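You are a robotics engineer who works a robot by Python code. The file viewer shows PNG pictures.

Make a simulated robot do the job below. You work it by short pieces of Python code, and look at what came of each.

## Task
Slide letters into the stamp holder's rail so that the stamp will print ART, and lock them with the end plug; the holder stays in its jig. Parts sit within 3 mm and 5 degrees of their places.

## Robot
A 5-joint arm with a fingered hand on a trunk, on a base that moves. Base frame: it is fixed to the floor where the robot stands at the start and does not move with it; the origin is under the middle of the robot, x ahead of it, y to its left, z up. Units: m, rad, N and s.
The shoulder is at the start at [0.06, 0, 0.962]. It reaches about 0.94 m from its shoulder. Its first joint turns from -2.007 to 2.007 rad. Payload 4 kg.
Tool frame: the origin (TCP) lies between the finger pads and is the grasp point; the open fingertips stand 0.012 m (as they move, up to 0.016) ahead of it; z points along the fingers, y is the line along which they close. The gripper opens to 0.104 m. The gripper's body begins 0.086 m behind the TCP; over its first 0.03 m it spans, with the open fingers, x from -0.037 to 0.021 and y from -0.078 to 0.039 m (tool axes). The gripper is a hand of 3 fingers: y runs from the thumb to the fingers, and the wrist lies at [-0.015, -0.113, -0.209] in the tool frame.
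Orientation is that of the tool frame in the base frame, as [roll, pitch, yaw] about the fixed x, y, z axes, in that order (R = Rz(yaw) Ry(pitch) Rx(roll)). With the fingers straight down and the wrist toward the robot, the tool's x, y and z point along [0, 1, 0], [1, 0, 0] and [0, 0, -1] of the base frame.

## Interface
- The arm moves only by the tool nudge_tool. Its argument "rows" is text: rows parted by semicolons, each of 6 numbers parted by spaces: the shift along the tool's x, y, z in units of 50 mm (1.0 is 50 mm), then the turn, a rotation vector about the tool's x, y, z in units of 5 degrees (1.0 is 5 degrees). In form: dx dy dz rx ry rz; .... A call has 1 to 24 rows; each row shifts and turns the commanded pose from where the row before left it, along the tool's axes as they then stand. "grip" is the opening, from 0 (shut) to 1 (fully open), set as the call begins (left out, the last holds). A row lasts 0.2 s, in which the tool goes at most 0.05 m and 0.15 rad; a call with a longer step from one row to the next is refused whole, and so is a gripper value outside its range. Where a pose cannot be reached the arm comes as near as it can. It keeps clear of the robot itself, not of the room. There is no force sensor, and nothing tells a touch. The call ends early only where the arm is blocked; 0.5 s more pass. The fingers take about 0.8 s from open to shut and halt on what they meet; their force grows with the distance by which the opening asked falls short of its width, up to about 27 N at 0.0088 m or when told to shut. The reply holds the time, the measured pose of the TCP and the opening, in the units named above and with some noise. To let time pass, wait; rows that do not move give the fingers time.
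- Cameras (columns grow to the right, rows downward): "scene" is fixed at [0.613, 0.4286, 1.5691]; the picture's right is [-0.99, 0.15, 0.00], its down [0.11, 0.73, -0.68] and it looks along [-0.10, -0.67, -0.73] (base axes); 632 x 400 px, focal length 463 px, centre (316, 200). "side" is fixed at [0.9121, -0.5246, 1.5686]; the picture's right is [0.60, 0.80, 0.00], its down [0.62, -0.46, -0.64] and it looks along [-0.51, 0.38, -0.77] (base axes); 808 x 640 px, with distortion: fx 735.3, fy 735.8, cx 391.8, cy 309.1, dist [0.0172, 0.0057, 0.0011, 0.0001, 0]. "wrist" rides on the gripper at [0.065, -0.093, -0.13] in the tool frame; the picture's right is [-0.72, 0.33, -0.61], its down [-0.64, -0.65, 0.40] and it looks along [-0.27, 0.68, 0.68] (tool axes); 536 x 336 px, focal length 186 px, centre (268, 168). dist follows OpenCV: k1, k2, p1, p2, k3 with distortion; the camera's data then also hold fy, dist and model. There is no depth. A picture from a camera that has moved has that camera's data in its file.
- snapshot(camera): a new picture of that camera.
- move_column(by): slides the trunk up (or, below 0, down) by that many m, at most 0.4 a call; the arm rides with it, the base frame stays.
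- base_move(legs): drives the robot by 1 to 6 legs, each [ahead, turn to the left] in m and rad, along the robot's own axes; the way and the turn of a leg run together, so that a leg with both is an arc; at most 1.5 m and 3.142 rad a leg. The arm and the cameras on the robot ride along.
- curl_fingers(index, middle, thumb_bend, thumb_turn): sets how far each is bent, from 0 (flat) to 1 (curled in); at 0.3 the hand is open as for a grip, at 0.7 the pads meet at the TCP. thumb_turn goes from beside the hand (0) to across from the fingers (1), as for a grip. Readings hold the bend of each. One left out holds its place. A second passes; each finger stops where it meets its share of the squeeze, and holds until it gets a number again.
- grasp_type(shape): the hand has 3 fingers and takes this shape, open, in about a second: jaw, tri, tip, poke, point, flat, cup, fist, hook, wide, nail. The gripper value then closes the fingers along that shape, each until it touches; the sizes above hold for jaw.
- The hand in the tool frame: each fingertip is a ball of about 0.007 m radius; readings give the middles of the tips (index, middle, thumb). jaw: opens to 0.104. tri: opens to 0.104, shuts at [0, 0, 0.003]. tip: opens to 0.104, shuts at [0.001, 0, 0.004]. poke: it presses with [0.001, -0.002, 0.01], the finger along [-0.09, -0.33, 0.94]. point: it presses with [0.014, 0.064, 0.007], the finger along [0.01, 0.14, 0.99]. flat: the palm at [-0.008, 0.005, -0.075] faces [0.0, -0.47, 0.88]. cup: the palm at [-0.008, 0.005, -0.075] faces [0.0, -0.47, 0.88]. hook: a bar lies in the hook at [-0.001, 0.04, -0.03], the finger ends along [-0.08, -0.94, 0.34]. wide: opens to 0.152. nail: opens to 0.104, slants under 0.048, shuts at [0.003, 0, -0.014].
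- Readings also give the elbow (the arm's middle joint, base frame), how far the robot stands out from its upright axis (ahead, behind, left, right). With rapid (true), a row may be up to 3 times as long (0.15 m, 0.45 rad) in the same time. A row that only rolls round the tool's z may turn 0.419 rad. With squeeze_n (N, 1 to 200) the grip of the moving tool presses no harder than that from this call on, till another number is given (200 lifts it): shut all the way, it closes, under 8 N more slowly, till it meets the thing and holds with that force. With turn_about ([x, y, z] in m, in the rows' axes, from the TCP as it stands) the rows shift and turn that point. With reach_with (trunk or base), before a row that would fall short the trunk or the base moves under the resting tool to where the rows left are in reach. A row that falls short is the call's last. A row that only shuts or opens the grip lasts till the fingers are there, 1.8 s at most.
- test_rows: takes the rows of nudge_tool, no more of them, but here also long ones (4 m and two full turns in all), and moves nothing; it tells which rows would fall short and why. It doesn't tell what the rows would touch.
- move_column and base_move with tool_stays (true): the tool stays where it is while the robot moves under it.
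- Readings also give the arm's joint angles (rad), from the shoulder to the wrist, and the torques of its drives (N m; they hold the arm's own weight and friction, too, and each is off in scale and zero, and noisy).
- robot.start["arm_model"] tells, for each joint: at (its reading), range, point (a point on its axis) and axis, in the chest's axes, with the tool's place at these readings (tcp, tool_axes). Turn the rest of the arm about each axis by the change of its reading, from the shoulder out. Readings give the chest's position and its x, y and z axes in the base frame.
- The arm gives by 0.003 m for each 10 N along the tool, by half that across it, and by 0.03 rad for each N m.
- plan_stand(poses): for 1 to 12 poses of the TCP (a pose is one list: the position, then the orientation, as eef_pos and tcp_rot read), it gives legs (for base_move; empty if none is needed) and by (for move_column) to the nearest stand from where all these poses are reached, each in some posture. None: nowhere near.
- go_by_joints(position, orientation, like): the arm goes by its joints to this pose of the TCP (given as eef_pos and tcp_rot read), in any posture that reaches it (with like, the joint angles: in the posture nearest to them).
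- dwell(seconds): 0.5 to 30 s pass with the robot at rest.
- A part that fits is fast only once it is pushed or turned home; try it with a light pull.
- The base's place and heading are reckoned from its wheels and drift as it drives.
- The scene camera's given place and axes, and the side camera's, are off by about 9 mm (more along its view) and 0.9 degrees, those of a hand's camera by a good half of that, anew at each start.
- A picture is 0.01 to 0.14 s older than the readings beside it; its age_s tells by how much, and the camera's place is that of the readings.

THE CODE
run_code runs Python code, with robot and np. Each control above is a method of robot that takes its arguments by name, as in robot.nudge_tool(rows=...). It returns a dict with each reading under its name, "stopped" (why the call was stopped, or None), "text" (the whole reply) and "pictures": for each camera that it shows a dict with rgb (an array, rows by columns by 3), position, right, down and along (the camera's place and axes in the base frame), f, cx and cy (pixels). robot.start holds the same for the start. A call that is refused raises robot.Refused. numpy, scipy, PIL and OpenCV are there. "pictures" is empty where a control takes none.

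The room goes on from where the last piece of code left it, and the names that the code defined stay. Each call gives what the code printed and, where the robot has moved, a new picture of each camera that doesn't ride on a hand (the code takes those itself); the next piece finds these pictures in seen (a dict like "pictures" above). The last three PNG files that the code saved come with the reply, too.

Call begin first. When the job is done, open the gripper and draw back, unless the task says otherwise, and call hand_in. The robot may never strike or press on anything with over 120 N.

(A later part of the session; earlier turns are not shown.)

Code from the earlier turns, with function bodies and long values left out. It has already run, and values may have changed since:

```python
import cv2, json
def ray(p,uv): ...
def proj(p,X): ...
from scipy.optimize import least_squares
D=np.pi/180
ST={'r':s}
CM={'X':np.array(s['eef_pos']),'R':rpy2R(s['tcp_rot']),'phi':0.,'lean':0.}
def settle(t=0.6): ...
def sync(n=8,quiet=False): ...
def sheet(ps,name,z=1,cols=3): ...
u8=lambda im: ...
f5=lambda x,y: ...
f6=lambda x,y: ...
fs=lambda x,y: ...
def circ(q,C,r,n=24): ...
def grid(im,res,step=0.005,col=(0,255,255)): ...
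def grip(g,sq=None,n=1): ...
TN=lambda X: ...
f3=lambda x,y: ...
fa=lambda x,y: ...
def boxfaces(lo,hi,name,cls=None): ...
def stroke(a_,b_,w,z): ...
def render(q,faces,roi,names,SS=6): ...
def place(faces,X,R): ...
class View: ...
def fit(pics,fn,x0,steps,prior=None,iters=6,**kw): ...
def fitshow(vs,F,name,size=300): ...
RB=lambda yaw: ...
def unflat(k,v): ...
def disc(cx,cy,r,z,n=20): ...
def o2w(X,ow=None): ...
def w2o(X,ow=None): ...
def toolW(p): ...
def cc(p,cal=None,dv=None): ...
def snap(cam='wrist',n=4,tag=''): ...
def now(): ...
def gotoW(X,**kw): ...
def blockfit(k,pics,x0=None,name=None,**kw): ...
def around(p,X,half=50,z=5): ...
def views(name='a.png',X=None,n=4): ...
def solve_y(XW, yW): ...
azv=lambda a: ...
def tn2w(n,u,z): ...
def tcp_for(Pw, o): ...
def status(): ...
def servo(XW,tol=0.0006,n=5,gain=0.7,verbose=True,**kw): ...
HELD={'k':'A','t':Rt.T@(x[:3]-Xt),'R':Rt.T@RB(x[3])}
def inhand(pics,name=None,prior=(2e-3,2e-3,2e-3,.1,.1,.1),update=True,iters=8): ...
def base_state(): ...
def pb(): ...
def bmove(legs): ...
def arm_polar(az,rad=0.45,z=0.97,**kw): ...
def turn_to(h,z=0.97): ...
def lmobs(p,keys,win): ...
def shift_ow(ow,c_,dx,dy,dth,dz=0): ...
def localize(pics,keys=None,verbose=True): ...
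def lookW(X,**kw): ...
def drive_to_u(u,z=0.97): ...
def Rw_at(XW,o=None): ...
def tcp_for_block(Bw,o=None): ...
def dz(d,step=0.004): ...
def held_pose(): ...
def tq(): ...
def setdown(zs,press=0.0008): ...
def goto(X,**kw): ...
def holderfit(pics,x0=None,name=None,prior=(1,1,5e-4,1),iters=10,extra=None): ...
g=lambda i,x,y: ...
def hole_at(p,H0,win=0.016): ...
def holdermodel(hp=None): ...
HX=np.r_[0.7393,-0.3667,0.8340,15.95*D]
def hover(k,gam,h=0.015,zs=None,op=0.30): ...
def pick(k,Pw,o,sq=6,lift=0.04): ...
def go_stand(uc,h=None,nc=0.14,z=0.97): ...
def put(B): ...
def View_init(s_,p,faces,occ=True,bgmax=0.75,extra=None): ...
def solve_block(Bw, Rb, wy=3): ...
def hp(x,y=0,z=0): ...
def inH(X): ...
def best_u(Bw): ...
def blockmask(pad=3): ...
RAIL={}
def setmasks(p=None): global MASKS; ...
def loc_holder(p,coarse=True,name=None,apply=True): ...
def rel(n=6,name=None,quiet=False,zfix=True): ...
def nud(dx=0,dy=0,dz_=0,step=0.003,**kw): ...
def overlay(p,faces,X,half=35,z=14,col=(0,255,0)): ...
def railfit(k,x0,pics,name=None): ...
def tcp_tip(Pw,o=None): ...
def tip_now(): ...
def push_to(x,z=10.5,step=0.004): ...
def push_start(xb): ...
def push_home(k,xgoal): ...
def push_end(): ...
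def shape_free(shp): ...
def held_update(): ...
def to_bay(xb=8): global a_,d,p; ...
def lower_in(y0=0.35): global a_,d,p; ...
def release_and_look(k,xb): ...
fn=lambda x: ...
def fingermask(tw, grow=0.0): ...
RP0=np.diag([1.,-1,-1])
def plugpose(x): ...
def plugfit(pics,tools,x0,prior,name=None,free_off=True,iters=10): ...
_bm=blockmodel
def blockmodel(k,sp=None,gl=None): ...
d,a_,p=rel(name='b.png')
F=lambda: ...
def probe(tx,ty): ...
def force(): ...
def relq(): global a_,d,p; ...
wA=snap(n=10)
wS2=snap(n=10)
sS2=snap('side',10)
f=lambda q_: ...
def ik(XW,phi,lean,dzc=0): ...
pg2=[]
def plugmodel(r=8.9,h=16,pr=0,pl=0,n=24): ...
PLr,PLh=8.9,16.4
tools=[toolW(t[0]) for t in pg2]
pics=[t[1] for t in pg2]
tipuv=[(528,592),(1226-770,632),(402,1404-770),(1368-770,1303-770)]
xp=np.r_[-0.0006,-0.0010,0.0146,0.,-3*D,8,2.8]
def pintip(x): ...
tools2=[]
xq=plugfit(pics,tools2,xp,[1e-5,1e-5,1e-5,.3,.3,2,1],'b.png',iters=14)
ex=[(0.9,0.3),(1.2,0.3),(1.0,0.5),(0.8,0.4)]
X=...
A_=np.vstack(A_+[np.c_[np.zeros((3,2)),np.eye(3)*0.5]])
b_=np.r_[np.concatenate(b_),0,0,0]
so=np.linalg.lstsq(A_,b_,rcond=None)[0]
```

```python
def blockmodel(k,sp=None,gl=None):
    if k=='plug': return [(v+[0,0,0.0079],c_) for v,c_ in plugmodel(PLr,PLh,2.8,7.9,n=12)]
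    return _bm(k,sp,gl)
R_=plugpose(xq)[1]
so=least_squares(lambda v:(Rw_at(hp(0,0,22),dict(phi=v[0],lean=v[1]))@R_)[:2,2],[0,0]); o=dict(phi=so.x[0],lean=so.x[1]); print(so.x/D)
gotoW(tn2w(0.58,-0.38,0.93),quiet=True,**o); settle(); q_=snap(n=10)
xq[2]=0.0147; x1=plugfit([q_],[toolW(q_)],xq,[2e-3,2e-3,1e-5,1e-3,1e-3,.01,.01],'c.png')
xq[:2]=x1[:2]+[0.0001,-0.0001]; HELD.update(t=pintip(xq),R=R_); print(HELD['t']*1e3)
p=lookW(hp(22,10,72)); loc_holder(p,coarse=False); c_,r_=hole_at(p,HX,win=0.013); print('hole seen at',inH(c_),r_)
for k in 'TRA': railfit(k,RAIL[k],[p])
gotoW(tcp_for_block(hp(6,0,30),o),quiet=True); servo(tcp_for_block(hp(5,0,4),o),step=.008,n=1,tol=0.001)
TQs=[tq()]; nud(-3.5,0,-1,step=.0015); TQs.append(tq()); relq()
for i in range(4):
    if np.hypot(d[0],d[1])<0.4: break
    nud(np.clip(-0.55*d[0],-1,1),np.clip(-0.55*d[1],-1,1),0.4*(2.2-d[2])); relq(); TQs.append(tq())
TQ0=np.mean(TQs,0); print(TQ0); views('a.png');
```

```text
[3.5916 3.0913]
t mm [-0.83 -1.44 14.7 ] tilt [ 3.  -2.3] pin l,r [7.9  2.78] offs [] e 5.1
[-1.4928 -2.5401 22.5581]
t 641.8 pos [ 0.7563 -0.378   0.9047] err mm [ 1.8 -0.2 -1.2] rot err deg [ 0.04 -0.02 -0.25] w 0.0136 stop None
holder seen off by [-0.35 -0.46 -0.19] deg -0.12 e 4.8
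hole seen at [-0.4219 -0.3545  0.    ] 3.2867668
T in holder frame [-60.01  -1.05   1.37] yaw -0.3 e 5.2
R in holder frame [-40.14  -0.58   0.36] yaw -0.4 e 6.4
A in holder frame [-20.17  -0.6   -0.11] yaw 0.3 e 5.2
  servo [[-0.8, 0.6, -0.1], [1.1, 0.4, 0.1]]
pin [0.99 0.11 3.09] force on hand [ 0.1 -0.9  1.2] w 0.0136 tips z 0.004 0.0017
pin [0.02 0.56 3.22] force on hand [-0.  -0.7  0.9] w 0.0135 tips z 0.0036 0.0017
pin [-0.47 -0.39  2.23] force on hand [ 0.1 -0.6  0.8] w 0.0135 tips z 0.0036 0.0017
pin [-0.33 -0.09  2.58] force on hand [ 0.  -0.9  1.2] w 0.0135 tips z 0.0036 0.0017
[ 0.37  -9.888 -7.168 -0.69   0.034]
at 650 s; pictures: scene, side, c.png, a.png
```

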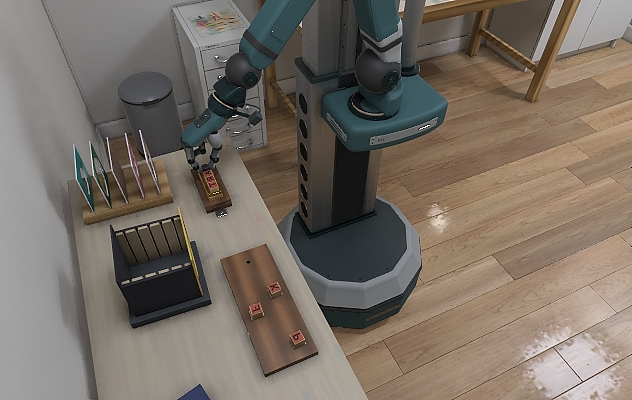

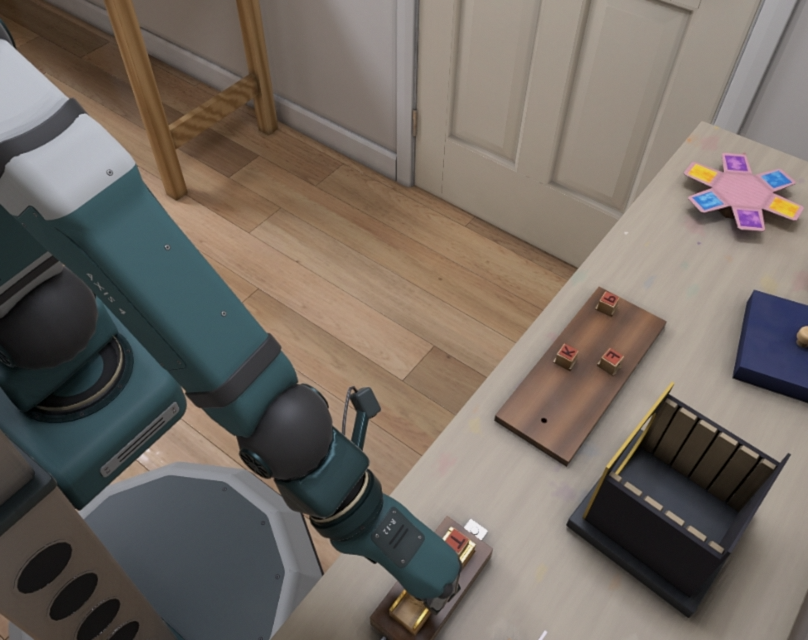

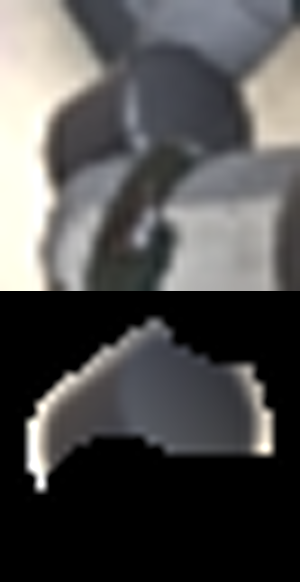

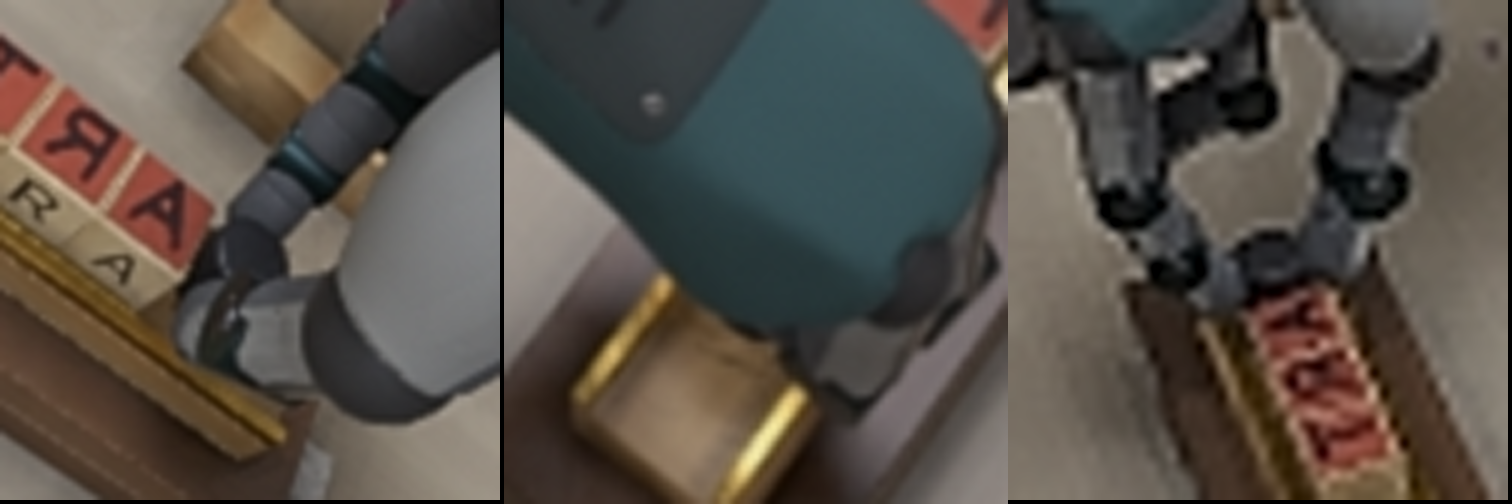

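```python
tx,ty=-0.4,-0.2
for i in range(12):
    f=force()
    if d[2]>-1.2: nud(np.clip(0.35*(tx-d[0]),-.4,.4),np.clip(0.35*(ty-d[1]),-.4,.4),-0.8)
    else: nud(np.clip(0.2*f[0],-.3,.3),np.clip(0.2*f[1],-.3,.3),-0.9)
    relq()
    if force()[2]>2.5 or d[2]<-6: break
w,sd,sc=views('a.png',n=8)
```

```text
pin [-0.4  -0.23  2.75] force on hand [-0.2  0.3 -0.3] w 0.0135 tips z 0.0036 0.0017
pin [-0.32 -0.49  1.69] force on hand [-0.2  0.2 -0.3] w 0.0135 tips z 0.0036 0.0017
pin [-0.09 -0.86  1.26] force on hand [0.3 0.1 0.3] w 0.0136 tips z 0.0036 0.0017
pin [-0.2  -0.65  0.39] force on hand [ 0.3 -0.1  1.5] w 0.0136 tips z 0.0036 0.0017
pin [-0.1  -0.42 -0.74] force on hand [ 0.2 -0.3  2.2] w 0.0136 tips z 0.0036 0.0017
pin [-0.1 -0.5 -1.5] force on hand [ 0.1 -0.2  3.1] w 0.0136 tips z 0.0036 0.0017
at 657 s; pictures: scene, side, a.png
```

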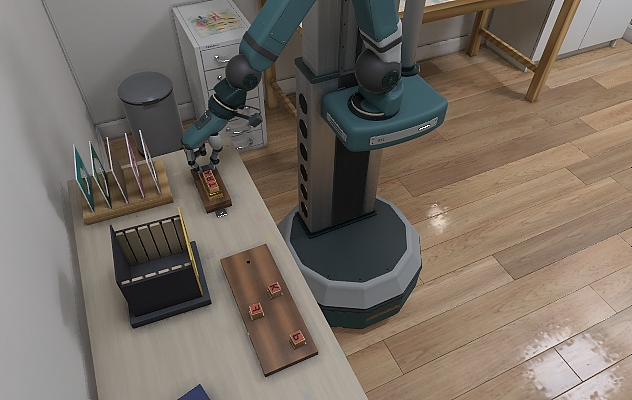

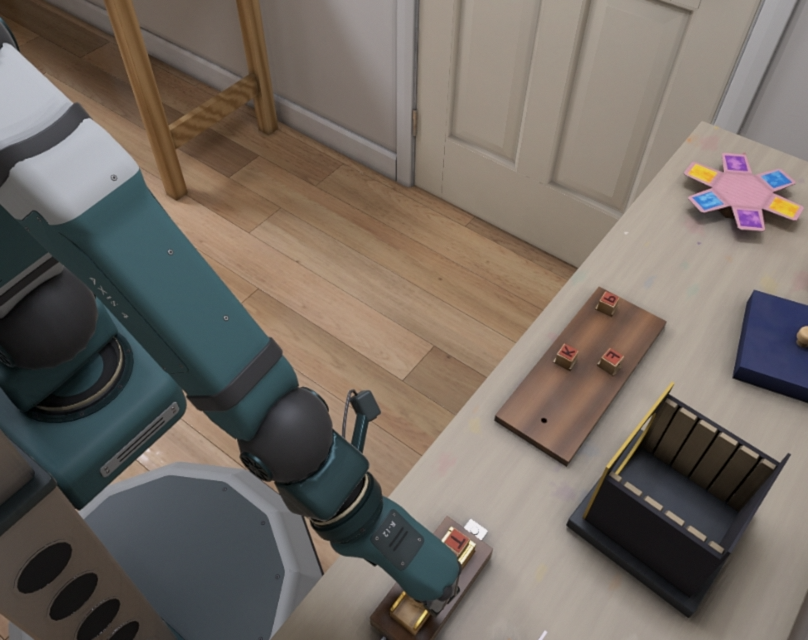

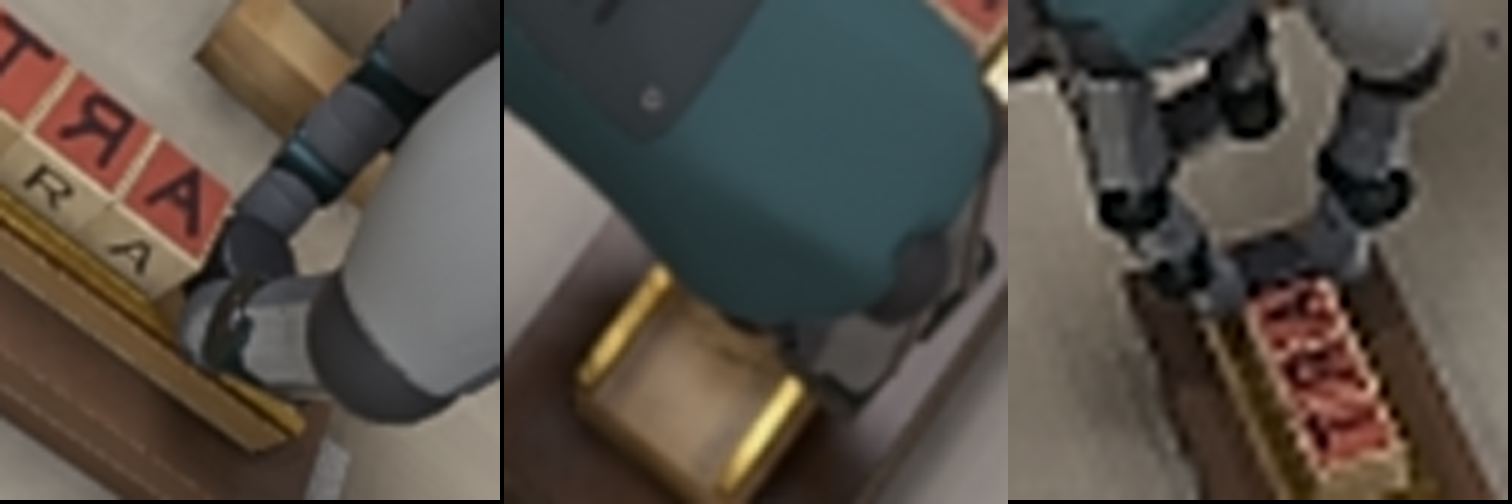

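```python
seq=[p]
for i in range(6):
    f=force(); nud(np.clip(0.2*f[0],-.3,.3),np.clip(0.2*f[1],-.3,.3),-0.9); relq(); seq.append(p)
    if force()[2]>7.5 or d[2]<-6.5: break
f=lambda q_:cv2.resize(u8(q_['img'][178:228,238:298]*1.7),None,fx=8,fy=8,interpolation=cv2.INTER_CUBIC)
sheet([f(q_) for q_ in seq],'a.png',cols=3)
```

```text
pin [-0.74 -0.14 -1.85] force on hand [ 0.5 -0.7  3.1] w 0.0136 tips z 0.0036 0.0017
pin [-0.72 -0.03 -2.52] force on hand [ 0.2 -0.9  4.5] w 0.0136 tips z 0.0036 0.0017
pin [ 0.51 -0.15 -2.33] force on hand [-0.3 -1.   5.2] w 0.014 tips z 0.004 0.0017
pin [ 0.53 -0.41 -2.36] force on hand [-0.1 -1.4  6.9] w 0.0141 tips z 0.004 0.0017
pin [ 0.15 -0.43 -3.25] force on hand [ 0.3 -0.3  7.5] w 0.0141 tips z 0.004 0.0017
pin [ 0.08 -0.21 -3.42] force on hand [ 0.2 -0.9  9.7] w 0.0141 tips z 0.004 0.0017
at 662 s; pictures: scene, side, a.png
```

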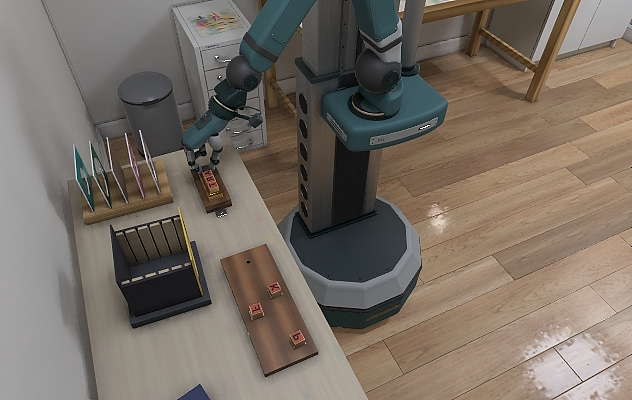

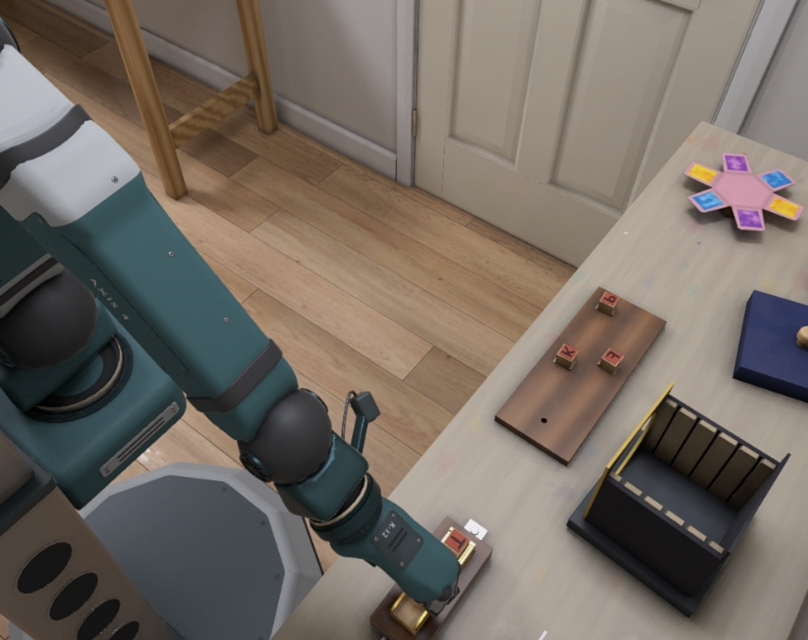

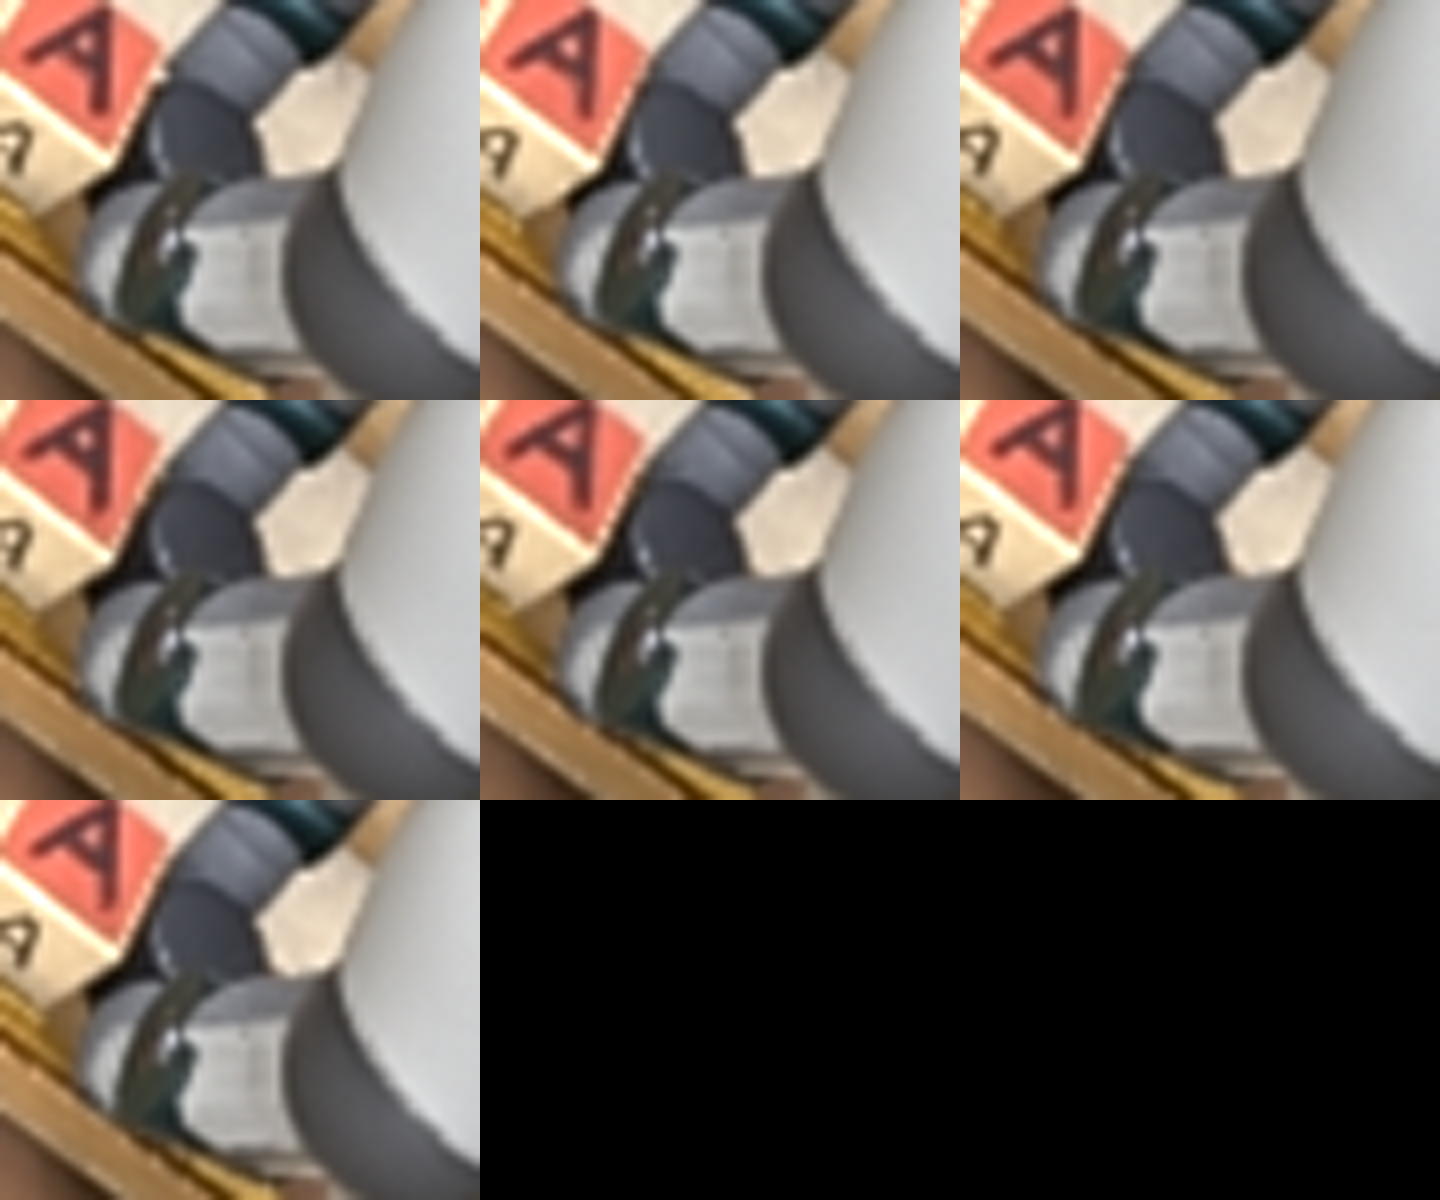

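```python
for i in range(10):
    nud(0,0,1.1); relq()
    if d[2]>2: break
print('--- flat floor')
nud(8,0,0,step=.002); relq()
for i in range(10):
    nud(0,0,-0.9); relq()
    if force()[2]>5.5: break
for i in range(10):
    nud(0,0,1.5); relq()
    if d[2]>2: break
```

```text
pin [-0.03 -0.41 -3.32] force on hand [ 0.2 -0.4  7.6] w 0.0142 tips z 0.004 0.0017
pin [-0.03 -0.16 -3.59] force on hand [ 0.  -0.5  3.8] w 0.0141 tips z 0.004 0.0017
pin [ 0.16 -0.76 -2.43] force on hand [-0.2 -0.1  1.2] w 0.0141 tips z 0.004 0.0017
pin [ 0.11 -0.62 -2.49] force on hand [ 0.1 -0.1  0.8] w 0.0141 tips z 0.004 0.0017
pin [-0.58 -0.16 -1.66] force on hand [ 0.4 -0.2 -0.5] w 0.014 tips z 0.004 0.0017
pin [-0.58 -0.37 -0.45] force on hand [-0.2  0.1 -0.9] w 0.014 tips z 0.004 0.0017
pin [-0.54 -0.64  1.12] force on hand [-0.1 -0.  -0.8] w 0.014 tips z 0.004 0.0017
pin [-0.54 -0.48  1.51] force on hand [ 0.1 -0.  -0.9] w 0.014 tips z 0.004 0.0017
pin [-0.49 -0.71  2.5 ] force on hand [-0. -0. -1.] w 0.014 tips z 0.004 0.0017
--- flat floor
pin [ 7.34 -0.87  3.16] force on hand [-3.1 -0.3  0.5] w 0.014 tips z 0.004 0.0022
pin [ 6.76 -0.03  1.66] force on hand [-2.6 -0.9  0.2] w 0.0135 tips z 0.004 0.0022
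pin [ 6.63 -0.24  0.88] force on hand [-3.  -0.3  0.7] w 0.0135 tips z 0.004 0.0021
pin [ 5.72 -0.06 -0.51] force on hand [-3.  -0.1  0.1] w 0.0135 tips z 0.004 0.0021
pin [ 6.14  0.16 -0.86] force on hand [-2.8 -0.4  0.4] w 0.0135 tips z 0.004 0.0021
pin [ 6.43  0.54 -1.42] force on hand [-3.  -0.8  0.7] w 0.0135 tips z 0.004 0.0021
pin [ 6.48  0.11 -1.63] force on hand [-2.9 -0.4  0.4] w 0.0135 tips z 0.004 0.0021
pin [ 6.18  0.38 -2.57] force on hand [-2.6 -0.3  1.5] w 0.0135 tips z 0.004 0.0021
pin [ 6.31  0.32 -3.09] force on hand [-2.3 -0.2  3.9] w 0.0136 tips z 0.004 0.0021
pin [ 6.62  0.81 -3.42] force on hand [-2.4 -1.7  5.7] w 0.0137 tips z 0.004 0.0021
pin [ 6.64  0.34 -2.6 ] force on hand [-2.7 -0.8  3. ] w 0.0137 tips z 0.004 0.0021
pin [ 6.29  0.25 -2.28] force on hand [-1.2 -0.2  1.2] w 0.0137 tips z 0.004 0.0021
pin [ 6.85 -0.07 -1.57] force on hand [-1.1  0.5 -1.2] w 0.0137 tips z 0.004 0.0024
pin [ 6.83  0.23 -0.06] force on hand [ 0.  -0.3  0.6] w 0.0129 tips z 0.004 0.0022
pin [ 6.96 -0.19  1.49] force on hand [-0.1  0.1 -0. ] w 0.0109 tips z 0.004 0.0029
pin [6.84 0.28 1.72] force on hand [ 0.  -0.1  0.2] w 0.0113 tips z 0.004 0.0033
pin [6.86 0.44 3.36] force on hand [ 0.1  0.  -0.1] w 0.0113 tips z 0.004 0.0033
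at 691 s; pictures: scene, side
```

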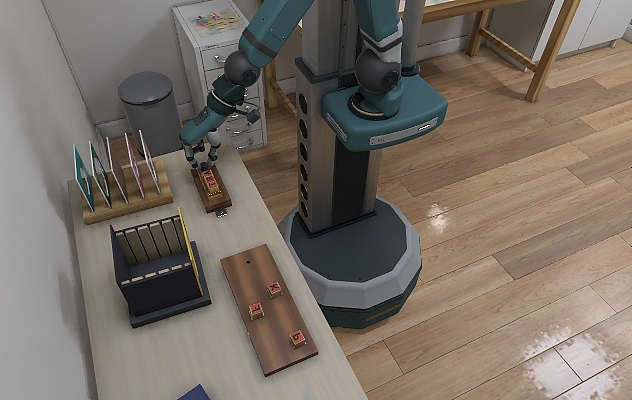

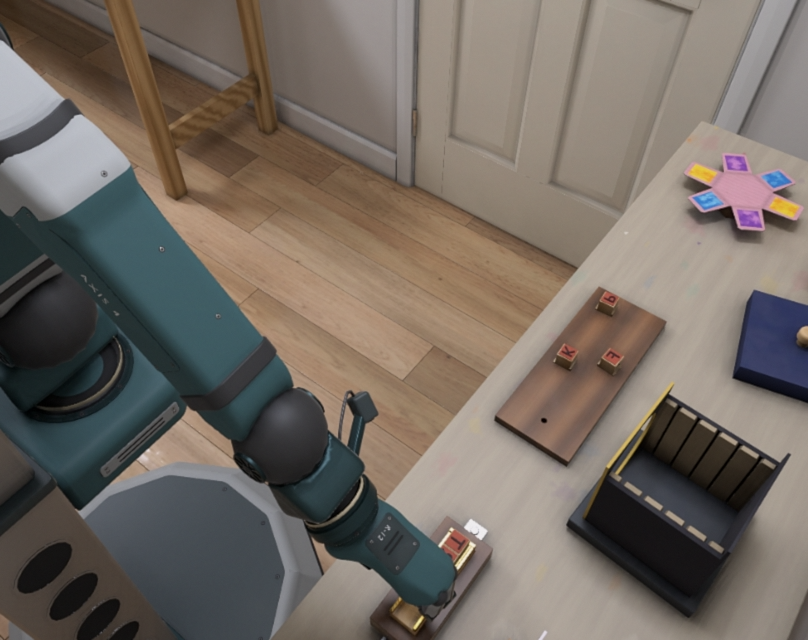

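```python
status()
views('a.png')
p=snap('wrist',3)
from PIL import Image
im=Image.fromarray(np.clip(p['rgb'],0,255).astype(np.uint8))
im.crop((208,150,328,250)).resize((1080,900),Image.BICUBIC).save('b.png')
```

```text
TCP(W) [ 0.7426 -0.3738  0.8604] tn [ 0.6117 -0.563 ] clos az rel 0.2 phi,lean 3.6 3.1 meas-cmd [ 0.8  0.3 -0.6] w 0.0113 tips [0.0012, 0.0123, 0.004] [-0.0004, -0.0152, 0.0033] tq [ 0.31 -9.87 -7.23 -0.69  0.02]
at 691 s; pictures: a.png, b.png
```

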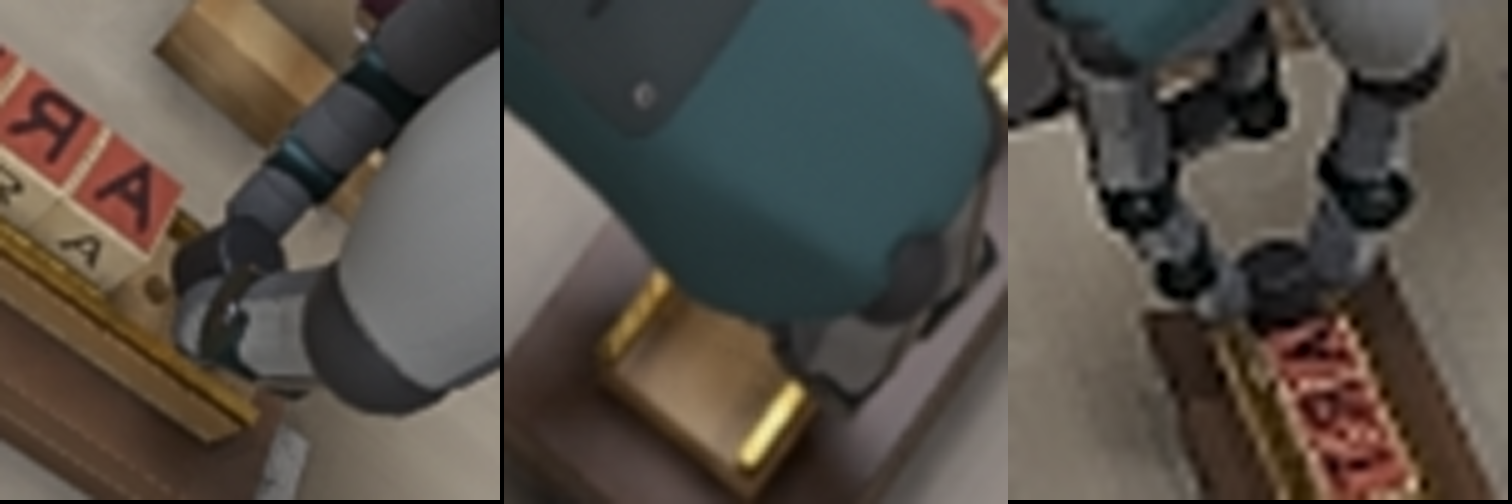

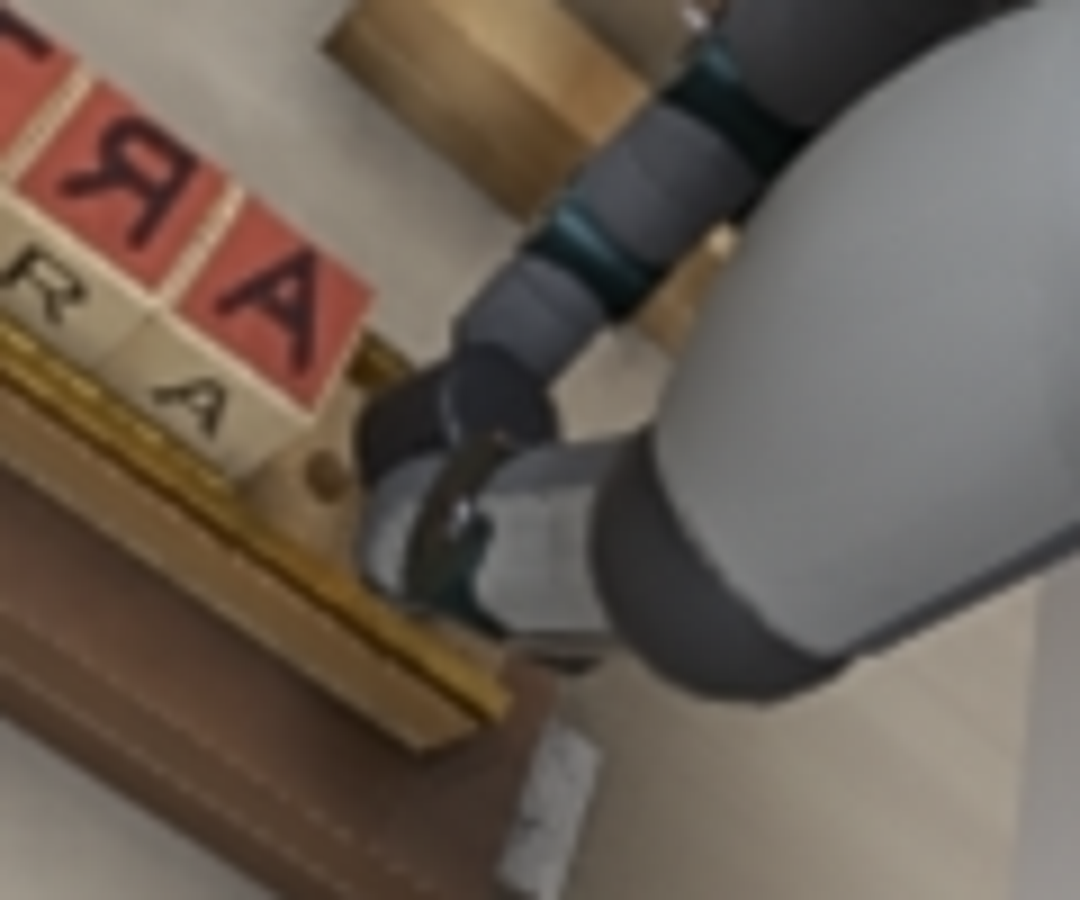

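```python
print(o,xq,HELD)
dz(0.012); dz(0.02); settle(); status()
views('a.png')
```

```text
{'phi': np.float64(0.06268563119178897), 'lean': np.float64(0.05395409235008085)} [-0.0007 -0.0015  0.0147  0.053  -0.0404  7.9     2.7812] {'k': 'plug', 't': array([-0.0015, -0.0025,  0.0226]), 'R': array([[ 0.9992,  0.0011,  0.0403],
       [-0.0011, -0.9986,  0.0529],
       [ 0.0403, -0.0529, -0.9978]])}
TCP(W) [ 0.7421 -0.373   0.8926] tn [ 0.6115 -0.5621] clos az rel 0.2 phi,lean 3.6 3.1 meas-cmd [ 0.3  1.1 -0.3] w 0.0113 tips [0.0012, 0.0123, 0.004] [-0.0004, -0.0152, 0.0033] tq [ 0.31 -9.24 -7.56 -0.71  0.04]
at 696 s; pictures: scene, side, a.png
```

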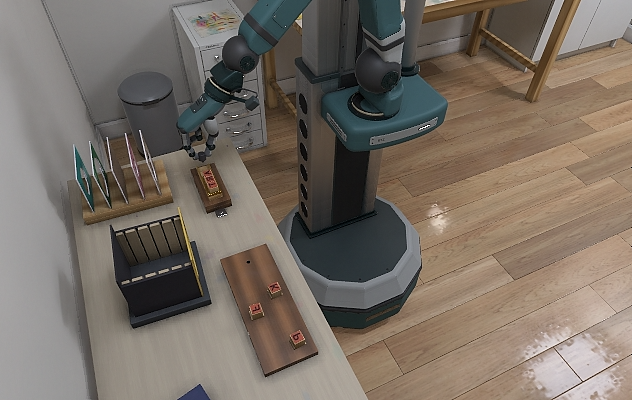

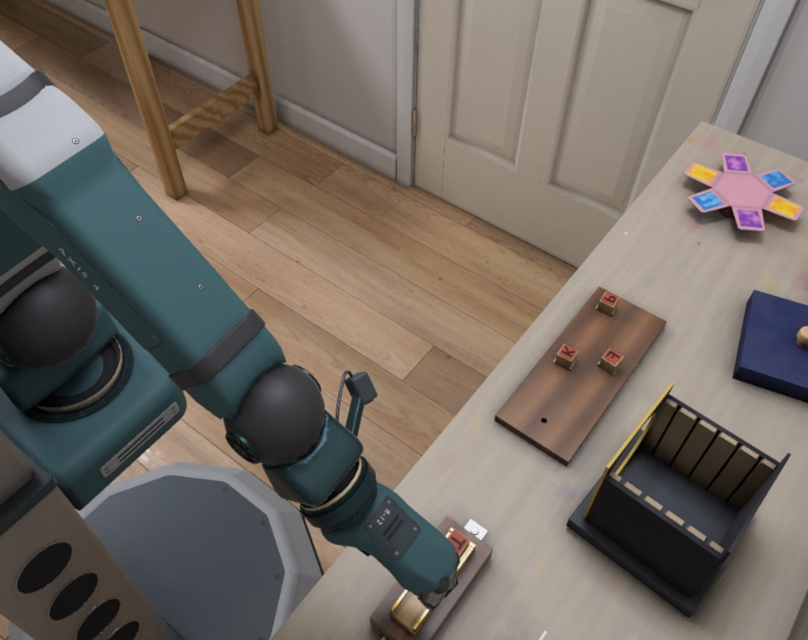

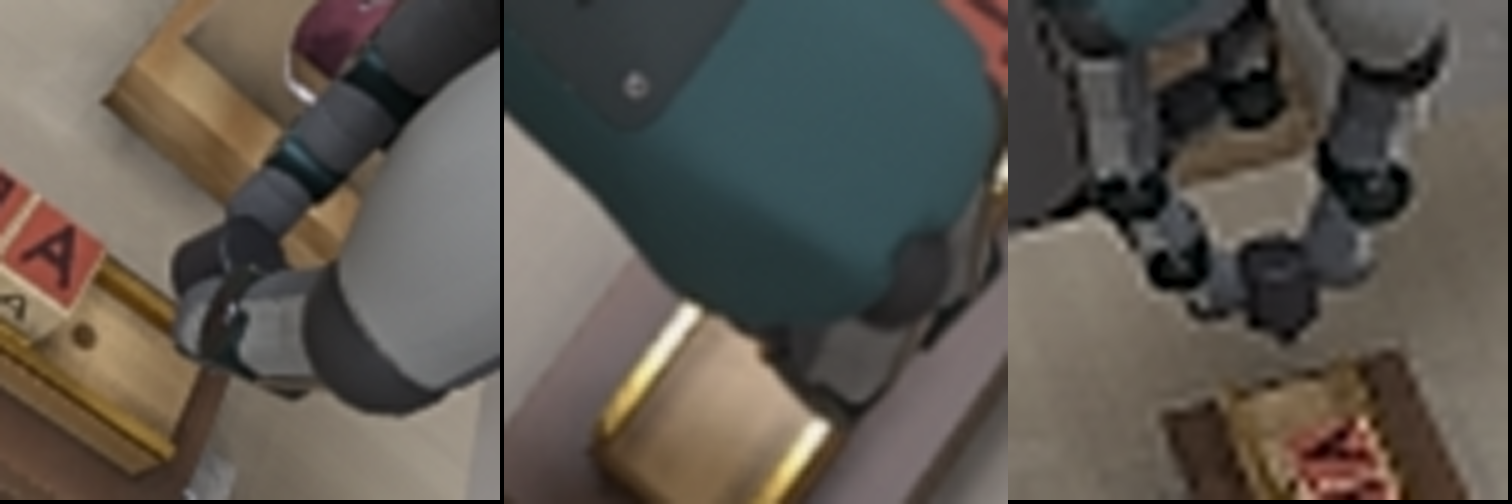

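```python
wB=snap(n=6); scB=snap('scene',n=6)
def wc(p,z=9): return cv2.resize(u8(p['rgb'][178:228,238:298]*1.8),None,fx=z,fy=z,interpolation=cv2.INTER_CUBIC)
sheet([wc(wA),wc(wB)],'a.png')
print(type(wS2),len(wS2) if isinstance(wS2,list) else '', type(sS2), len(sS2), len(tools2), len(pg2))
x1=xq.copy(); x1[4]+=0
for t0_ in (0,15,-15):
    x1=xq.copy(); x1[4]+=t0_*D
    xx=plugfit([wB],[toolW(wB)],x1,[.002,.001,.002,5*D,20*D,.01,.01],name='b.png',iters=25)
    print(pintip(xx)*1e3)
```

```text
<class 'dict'>  <class 'dict'> 19 4 4
t mm [-0.7   0.7  15.63] tilt [14.5  6.3] pin l,r [7.9  2.78] offs [] e 6.4
[ 1.364  -4.022  22.8151]
t mm [-0.49 -0.1  14.67] tilt [18.4  8.5] pin l,r [7.9  2.78] offs [] e 6.4
[ 2.2547 -6.0322 21.4027]
t mm [-0.49 -0.05 14.81] tilt [13.   6.5] pin l,r [7.9  2.78] offs [] e 6.4
[ 1.6324 -4.2832 22.1077]
at 696 s; pictures: a.png, b.png
```

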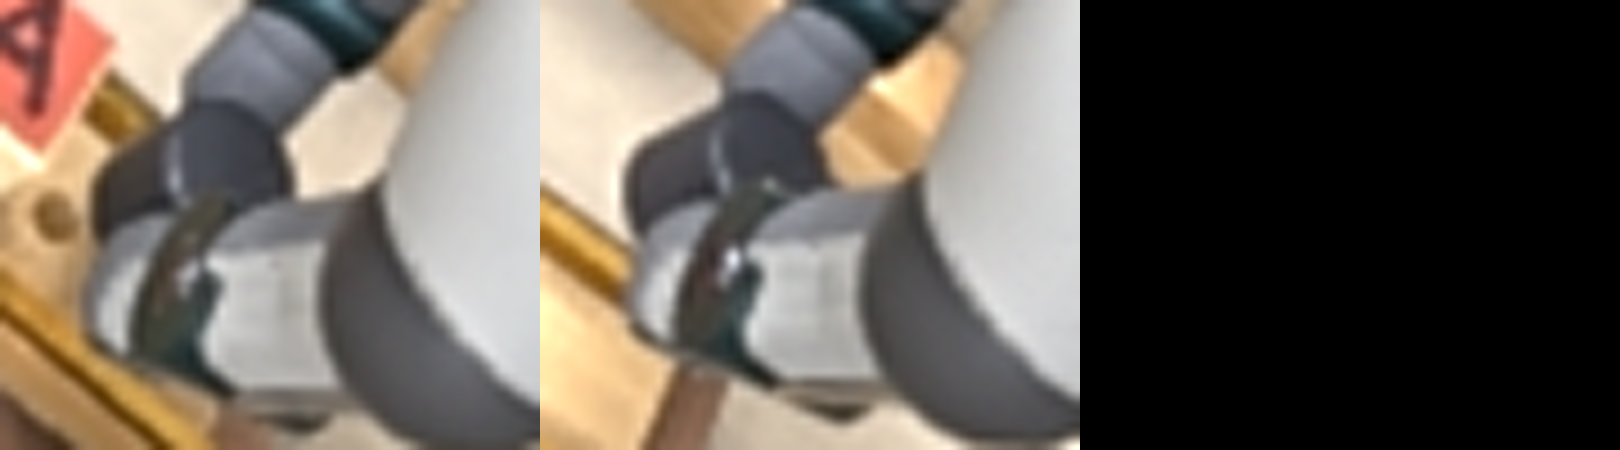

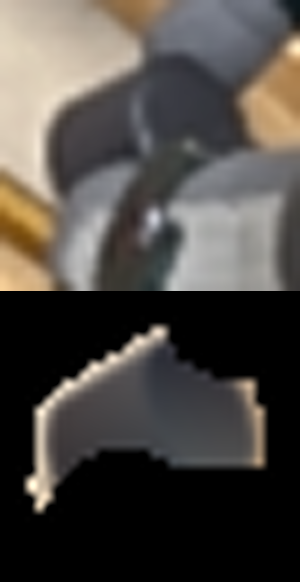

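```python
print(type(pg2[0]),[type(a) for a in pg2[0]],len(pg2[0]))
goto(CM['X']+[0,0,0.14],quiet=True)
ST['r']=robot.move_column(by=0.25); print(ST['r']['stopped'],ST['r']['chest position']); sync()
status()
for ph,le in ((0,50),(-50,30),(-70,5),(30,55)):
    print(ph,le,ik(tn2w(0.64,-0.585,1.31),ph*D,le*D))
```

```text
<class 'tuple'> [<class 'dict'>, <class 'dict'>] 2
None [0.315, -0.598, 1.2123]
sync: dX mm [  2.06   1.23 251.76] dR [-0.02  0.02  0.  ] res 0.0008
TCP(W) [ 0.7439 -0.3727  1.2848] tn [ 0.6133 -0.5623] clos az rel 0.2 phi,lean 3.6 3.1 meas-cmd [-0.   0.2  0.1] w 0.0114 tips [0.0012, 0.0123, 0.004] [0.0009, -0.0141, 0.0034] tq [ 0.32 -7.94 -9.16 -0.62  0.04]
0 50 (array([ 1.569 , -0.1927,  2.4479, -0.6319, -0.    ]), np.True_)
-50 30 (array([ 1.5046, -0.2163,  2.2312, -0.0424, -0.8727]), np.True_)
-70 5 (array([ 1.4834, -0.0749,  1.8953,  0.5884, -1.2218]), np.True_)
30 55 (array([ 1.6001, -0.1293,  2.5029, -0.8375,  0.5236]), np.True_)
at 700 s; pictures: scene, side
```

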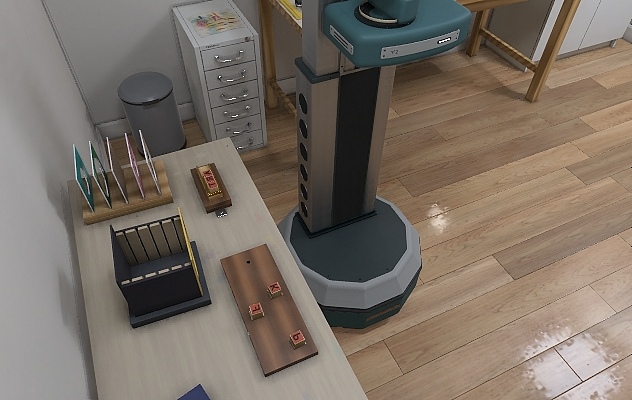

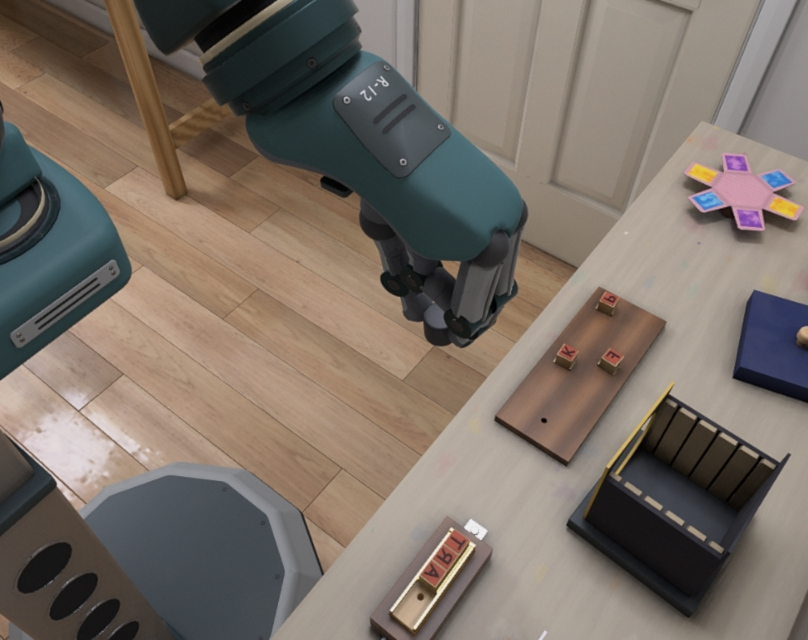

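```python
old_pg2=pg2; pg3=[]
for ph,le in ((0,50),(30,55),(-50,30),(-70,5)):
    gotoW(tn2w(0.64,-0.585,1.31),phi=ph*D,lean=le*D,quiet=True,astep=0.08); settle(1.0)
    w_=snap(n=4); s_=snap('side',n=4); pg3.append((w_,s_)); print(ST['r']['gripper_width'],ST['r']['fingertips'])
ims=[around(s_,toolW(w_)[0]+toolW(w_)[1]@np.array([0,0,.01]),65,3) for w_,s_ in pg3]
ims0=[around(s_,toolW(w_)[0]+toolW(w_)[1]@np.array([0,0,.01]),65,3) for w_,s_ in [old_pg2[i] for i in (0,3,1,2)]]
sheet([u8(i*1.5) for i in ims+ims0],'a.png',cols=4)
```

```text
0.0114 [[0.0012, 0.0123, 0.004], [-0.0085, -0.002, -0.0583], [0.0006, -0.0139, 0.0022]]
0.0114 [[0.0012, 0.0123, 0.004], [-0.0085, -0.002, -0.0583], [0.0006, -0.0139, 0.0022]]
0.0114 [[0.0012, 0.0123, 0.004], [-0.0085, -0.002, -0.0583], [0.0006, -0.0139, 0.0022]]
0.0114 [[0.0012, 0.0123, 0.004], [-0.0085, -0.002, -0.0583], [0.0006, -0.0139, 0.0022]]
at 715 s; pictures: scene, side, a.png
```

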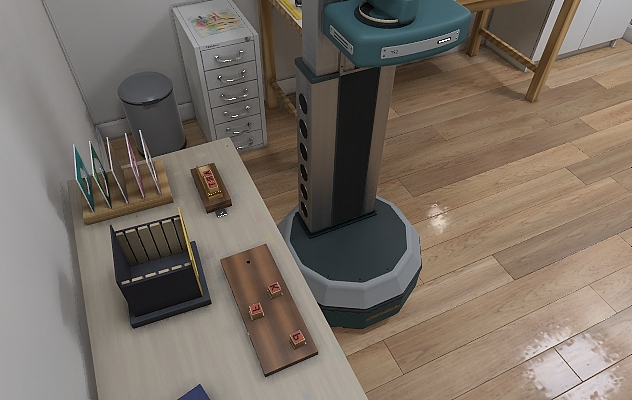

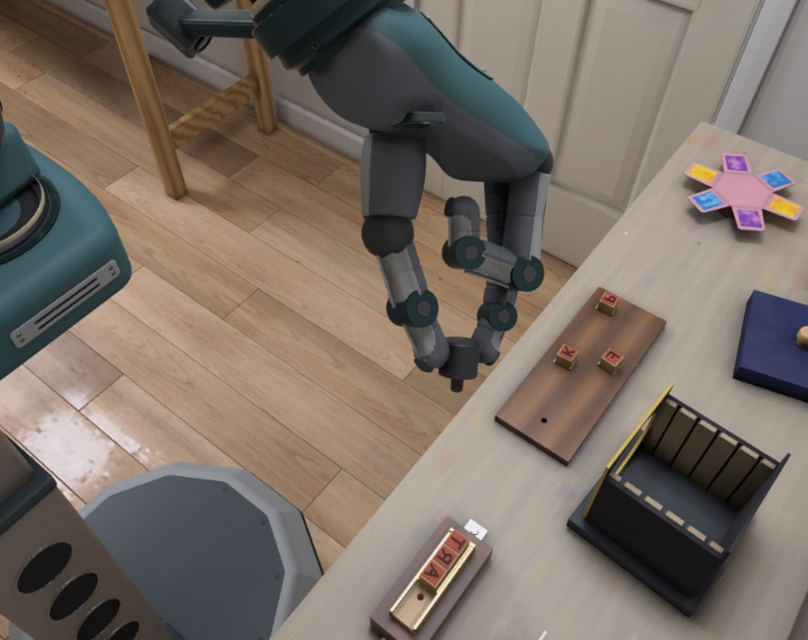

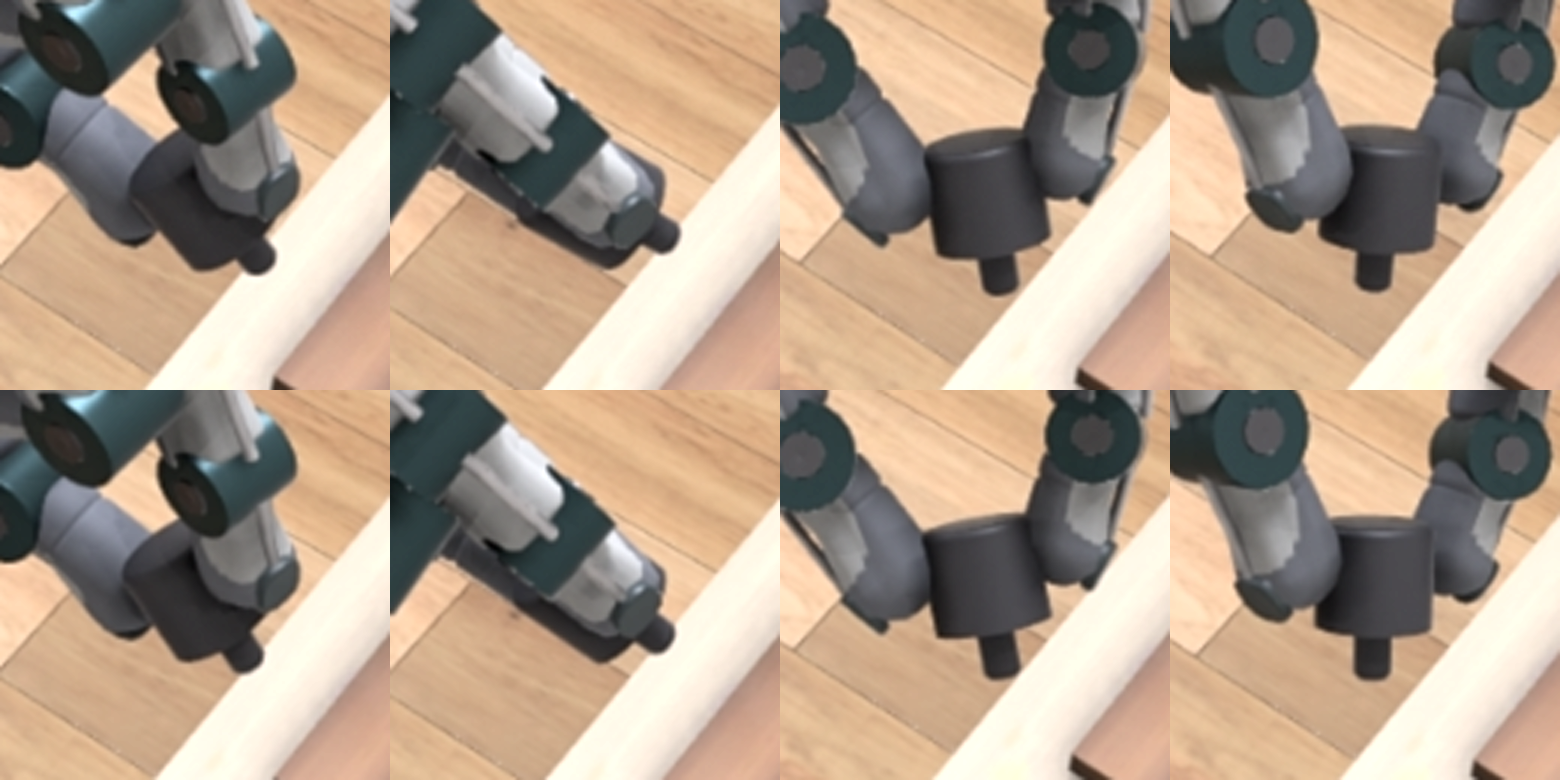

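```python
def fitall(pg,x0,name):
    pics=[s_ for w_,s_ in pg]+[pg[0][0],pg[3][0]]; tl=[toolW(w_) for w_,s_ in pg]+[toolW(pg[0][0]),toolW(pg[3][0])]
    return plugfit(pics,tl,x0,[.002,.002,.002,10*D,15*D,.05,.05],name=name,iters=30)
xo=fitall(old_pg2,xq,None); print(pintip(xo)*1e3)
x1=xq.copy(); x1[4]+=7*D; x1[0]+=.001
xn=fitall(pg3,x1,'a.png'); print(pintip(xn)*1e3)
```

```text
t mm [-1.05 -0.02 15.2 ] tilt [ 3.3 -1.2] pin l,r [7.89 2.78] offs [ 1.8  0.6 -1.3 -0.5  0.8  0.6  0.2 -4.7] e 6.5
[-1.4357 -1.1195 23.0515]
t mm [-1.37  1.41 17.63] tilt [6.  4.7] pin l,r [8.12 2.91] offs [-0.3 -3.   0.5 -1.7 -4.4 -3.5 -4.7 -5.3] e 8.9
[ 0.1862 -0.5745 25.5883]
at 715 s; pictures: a.png
```

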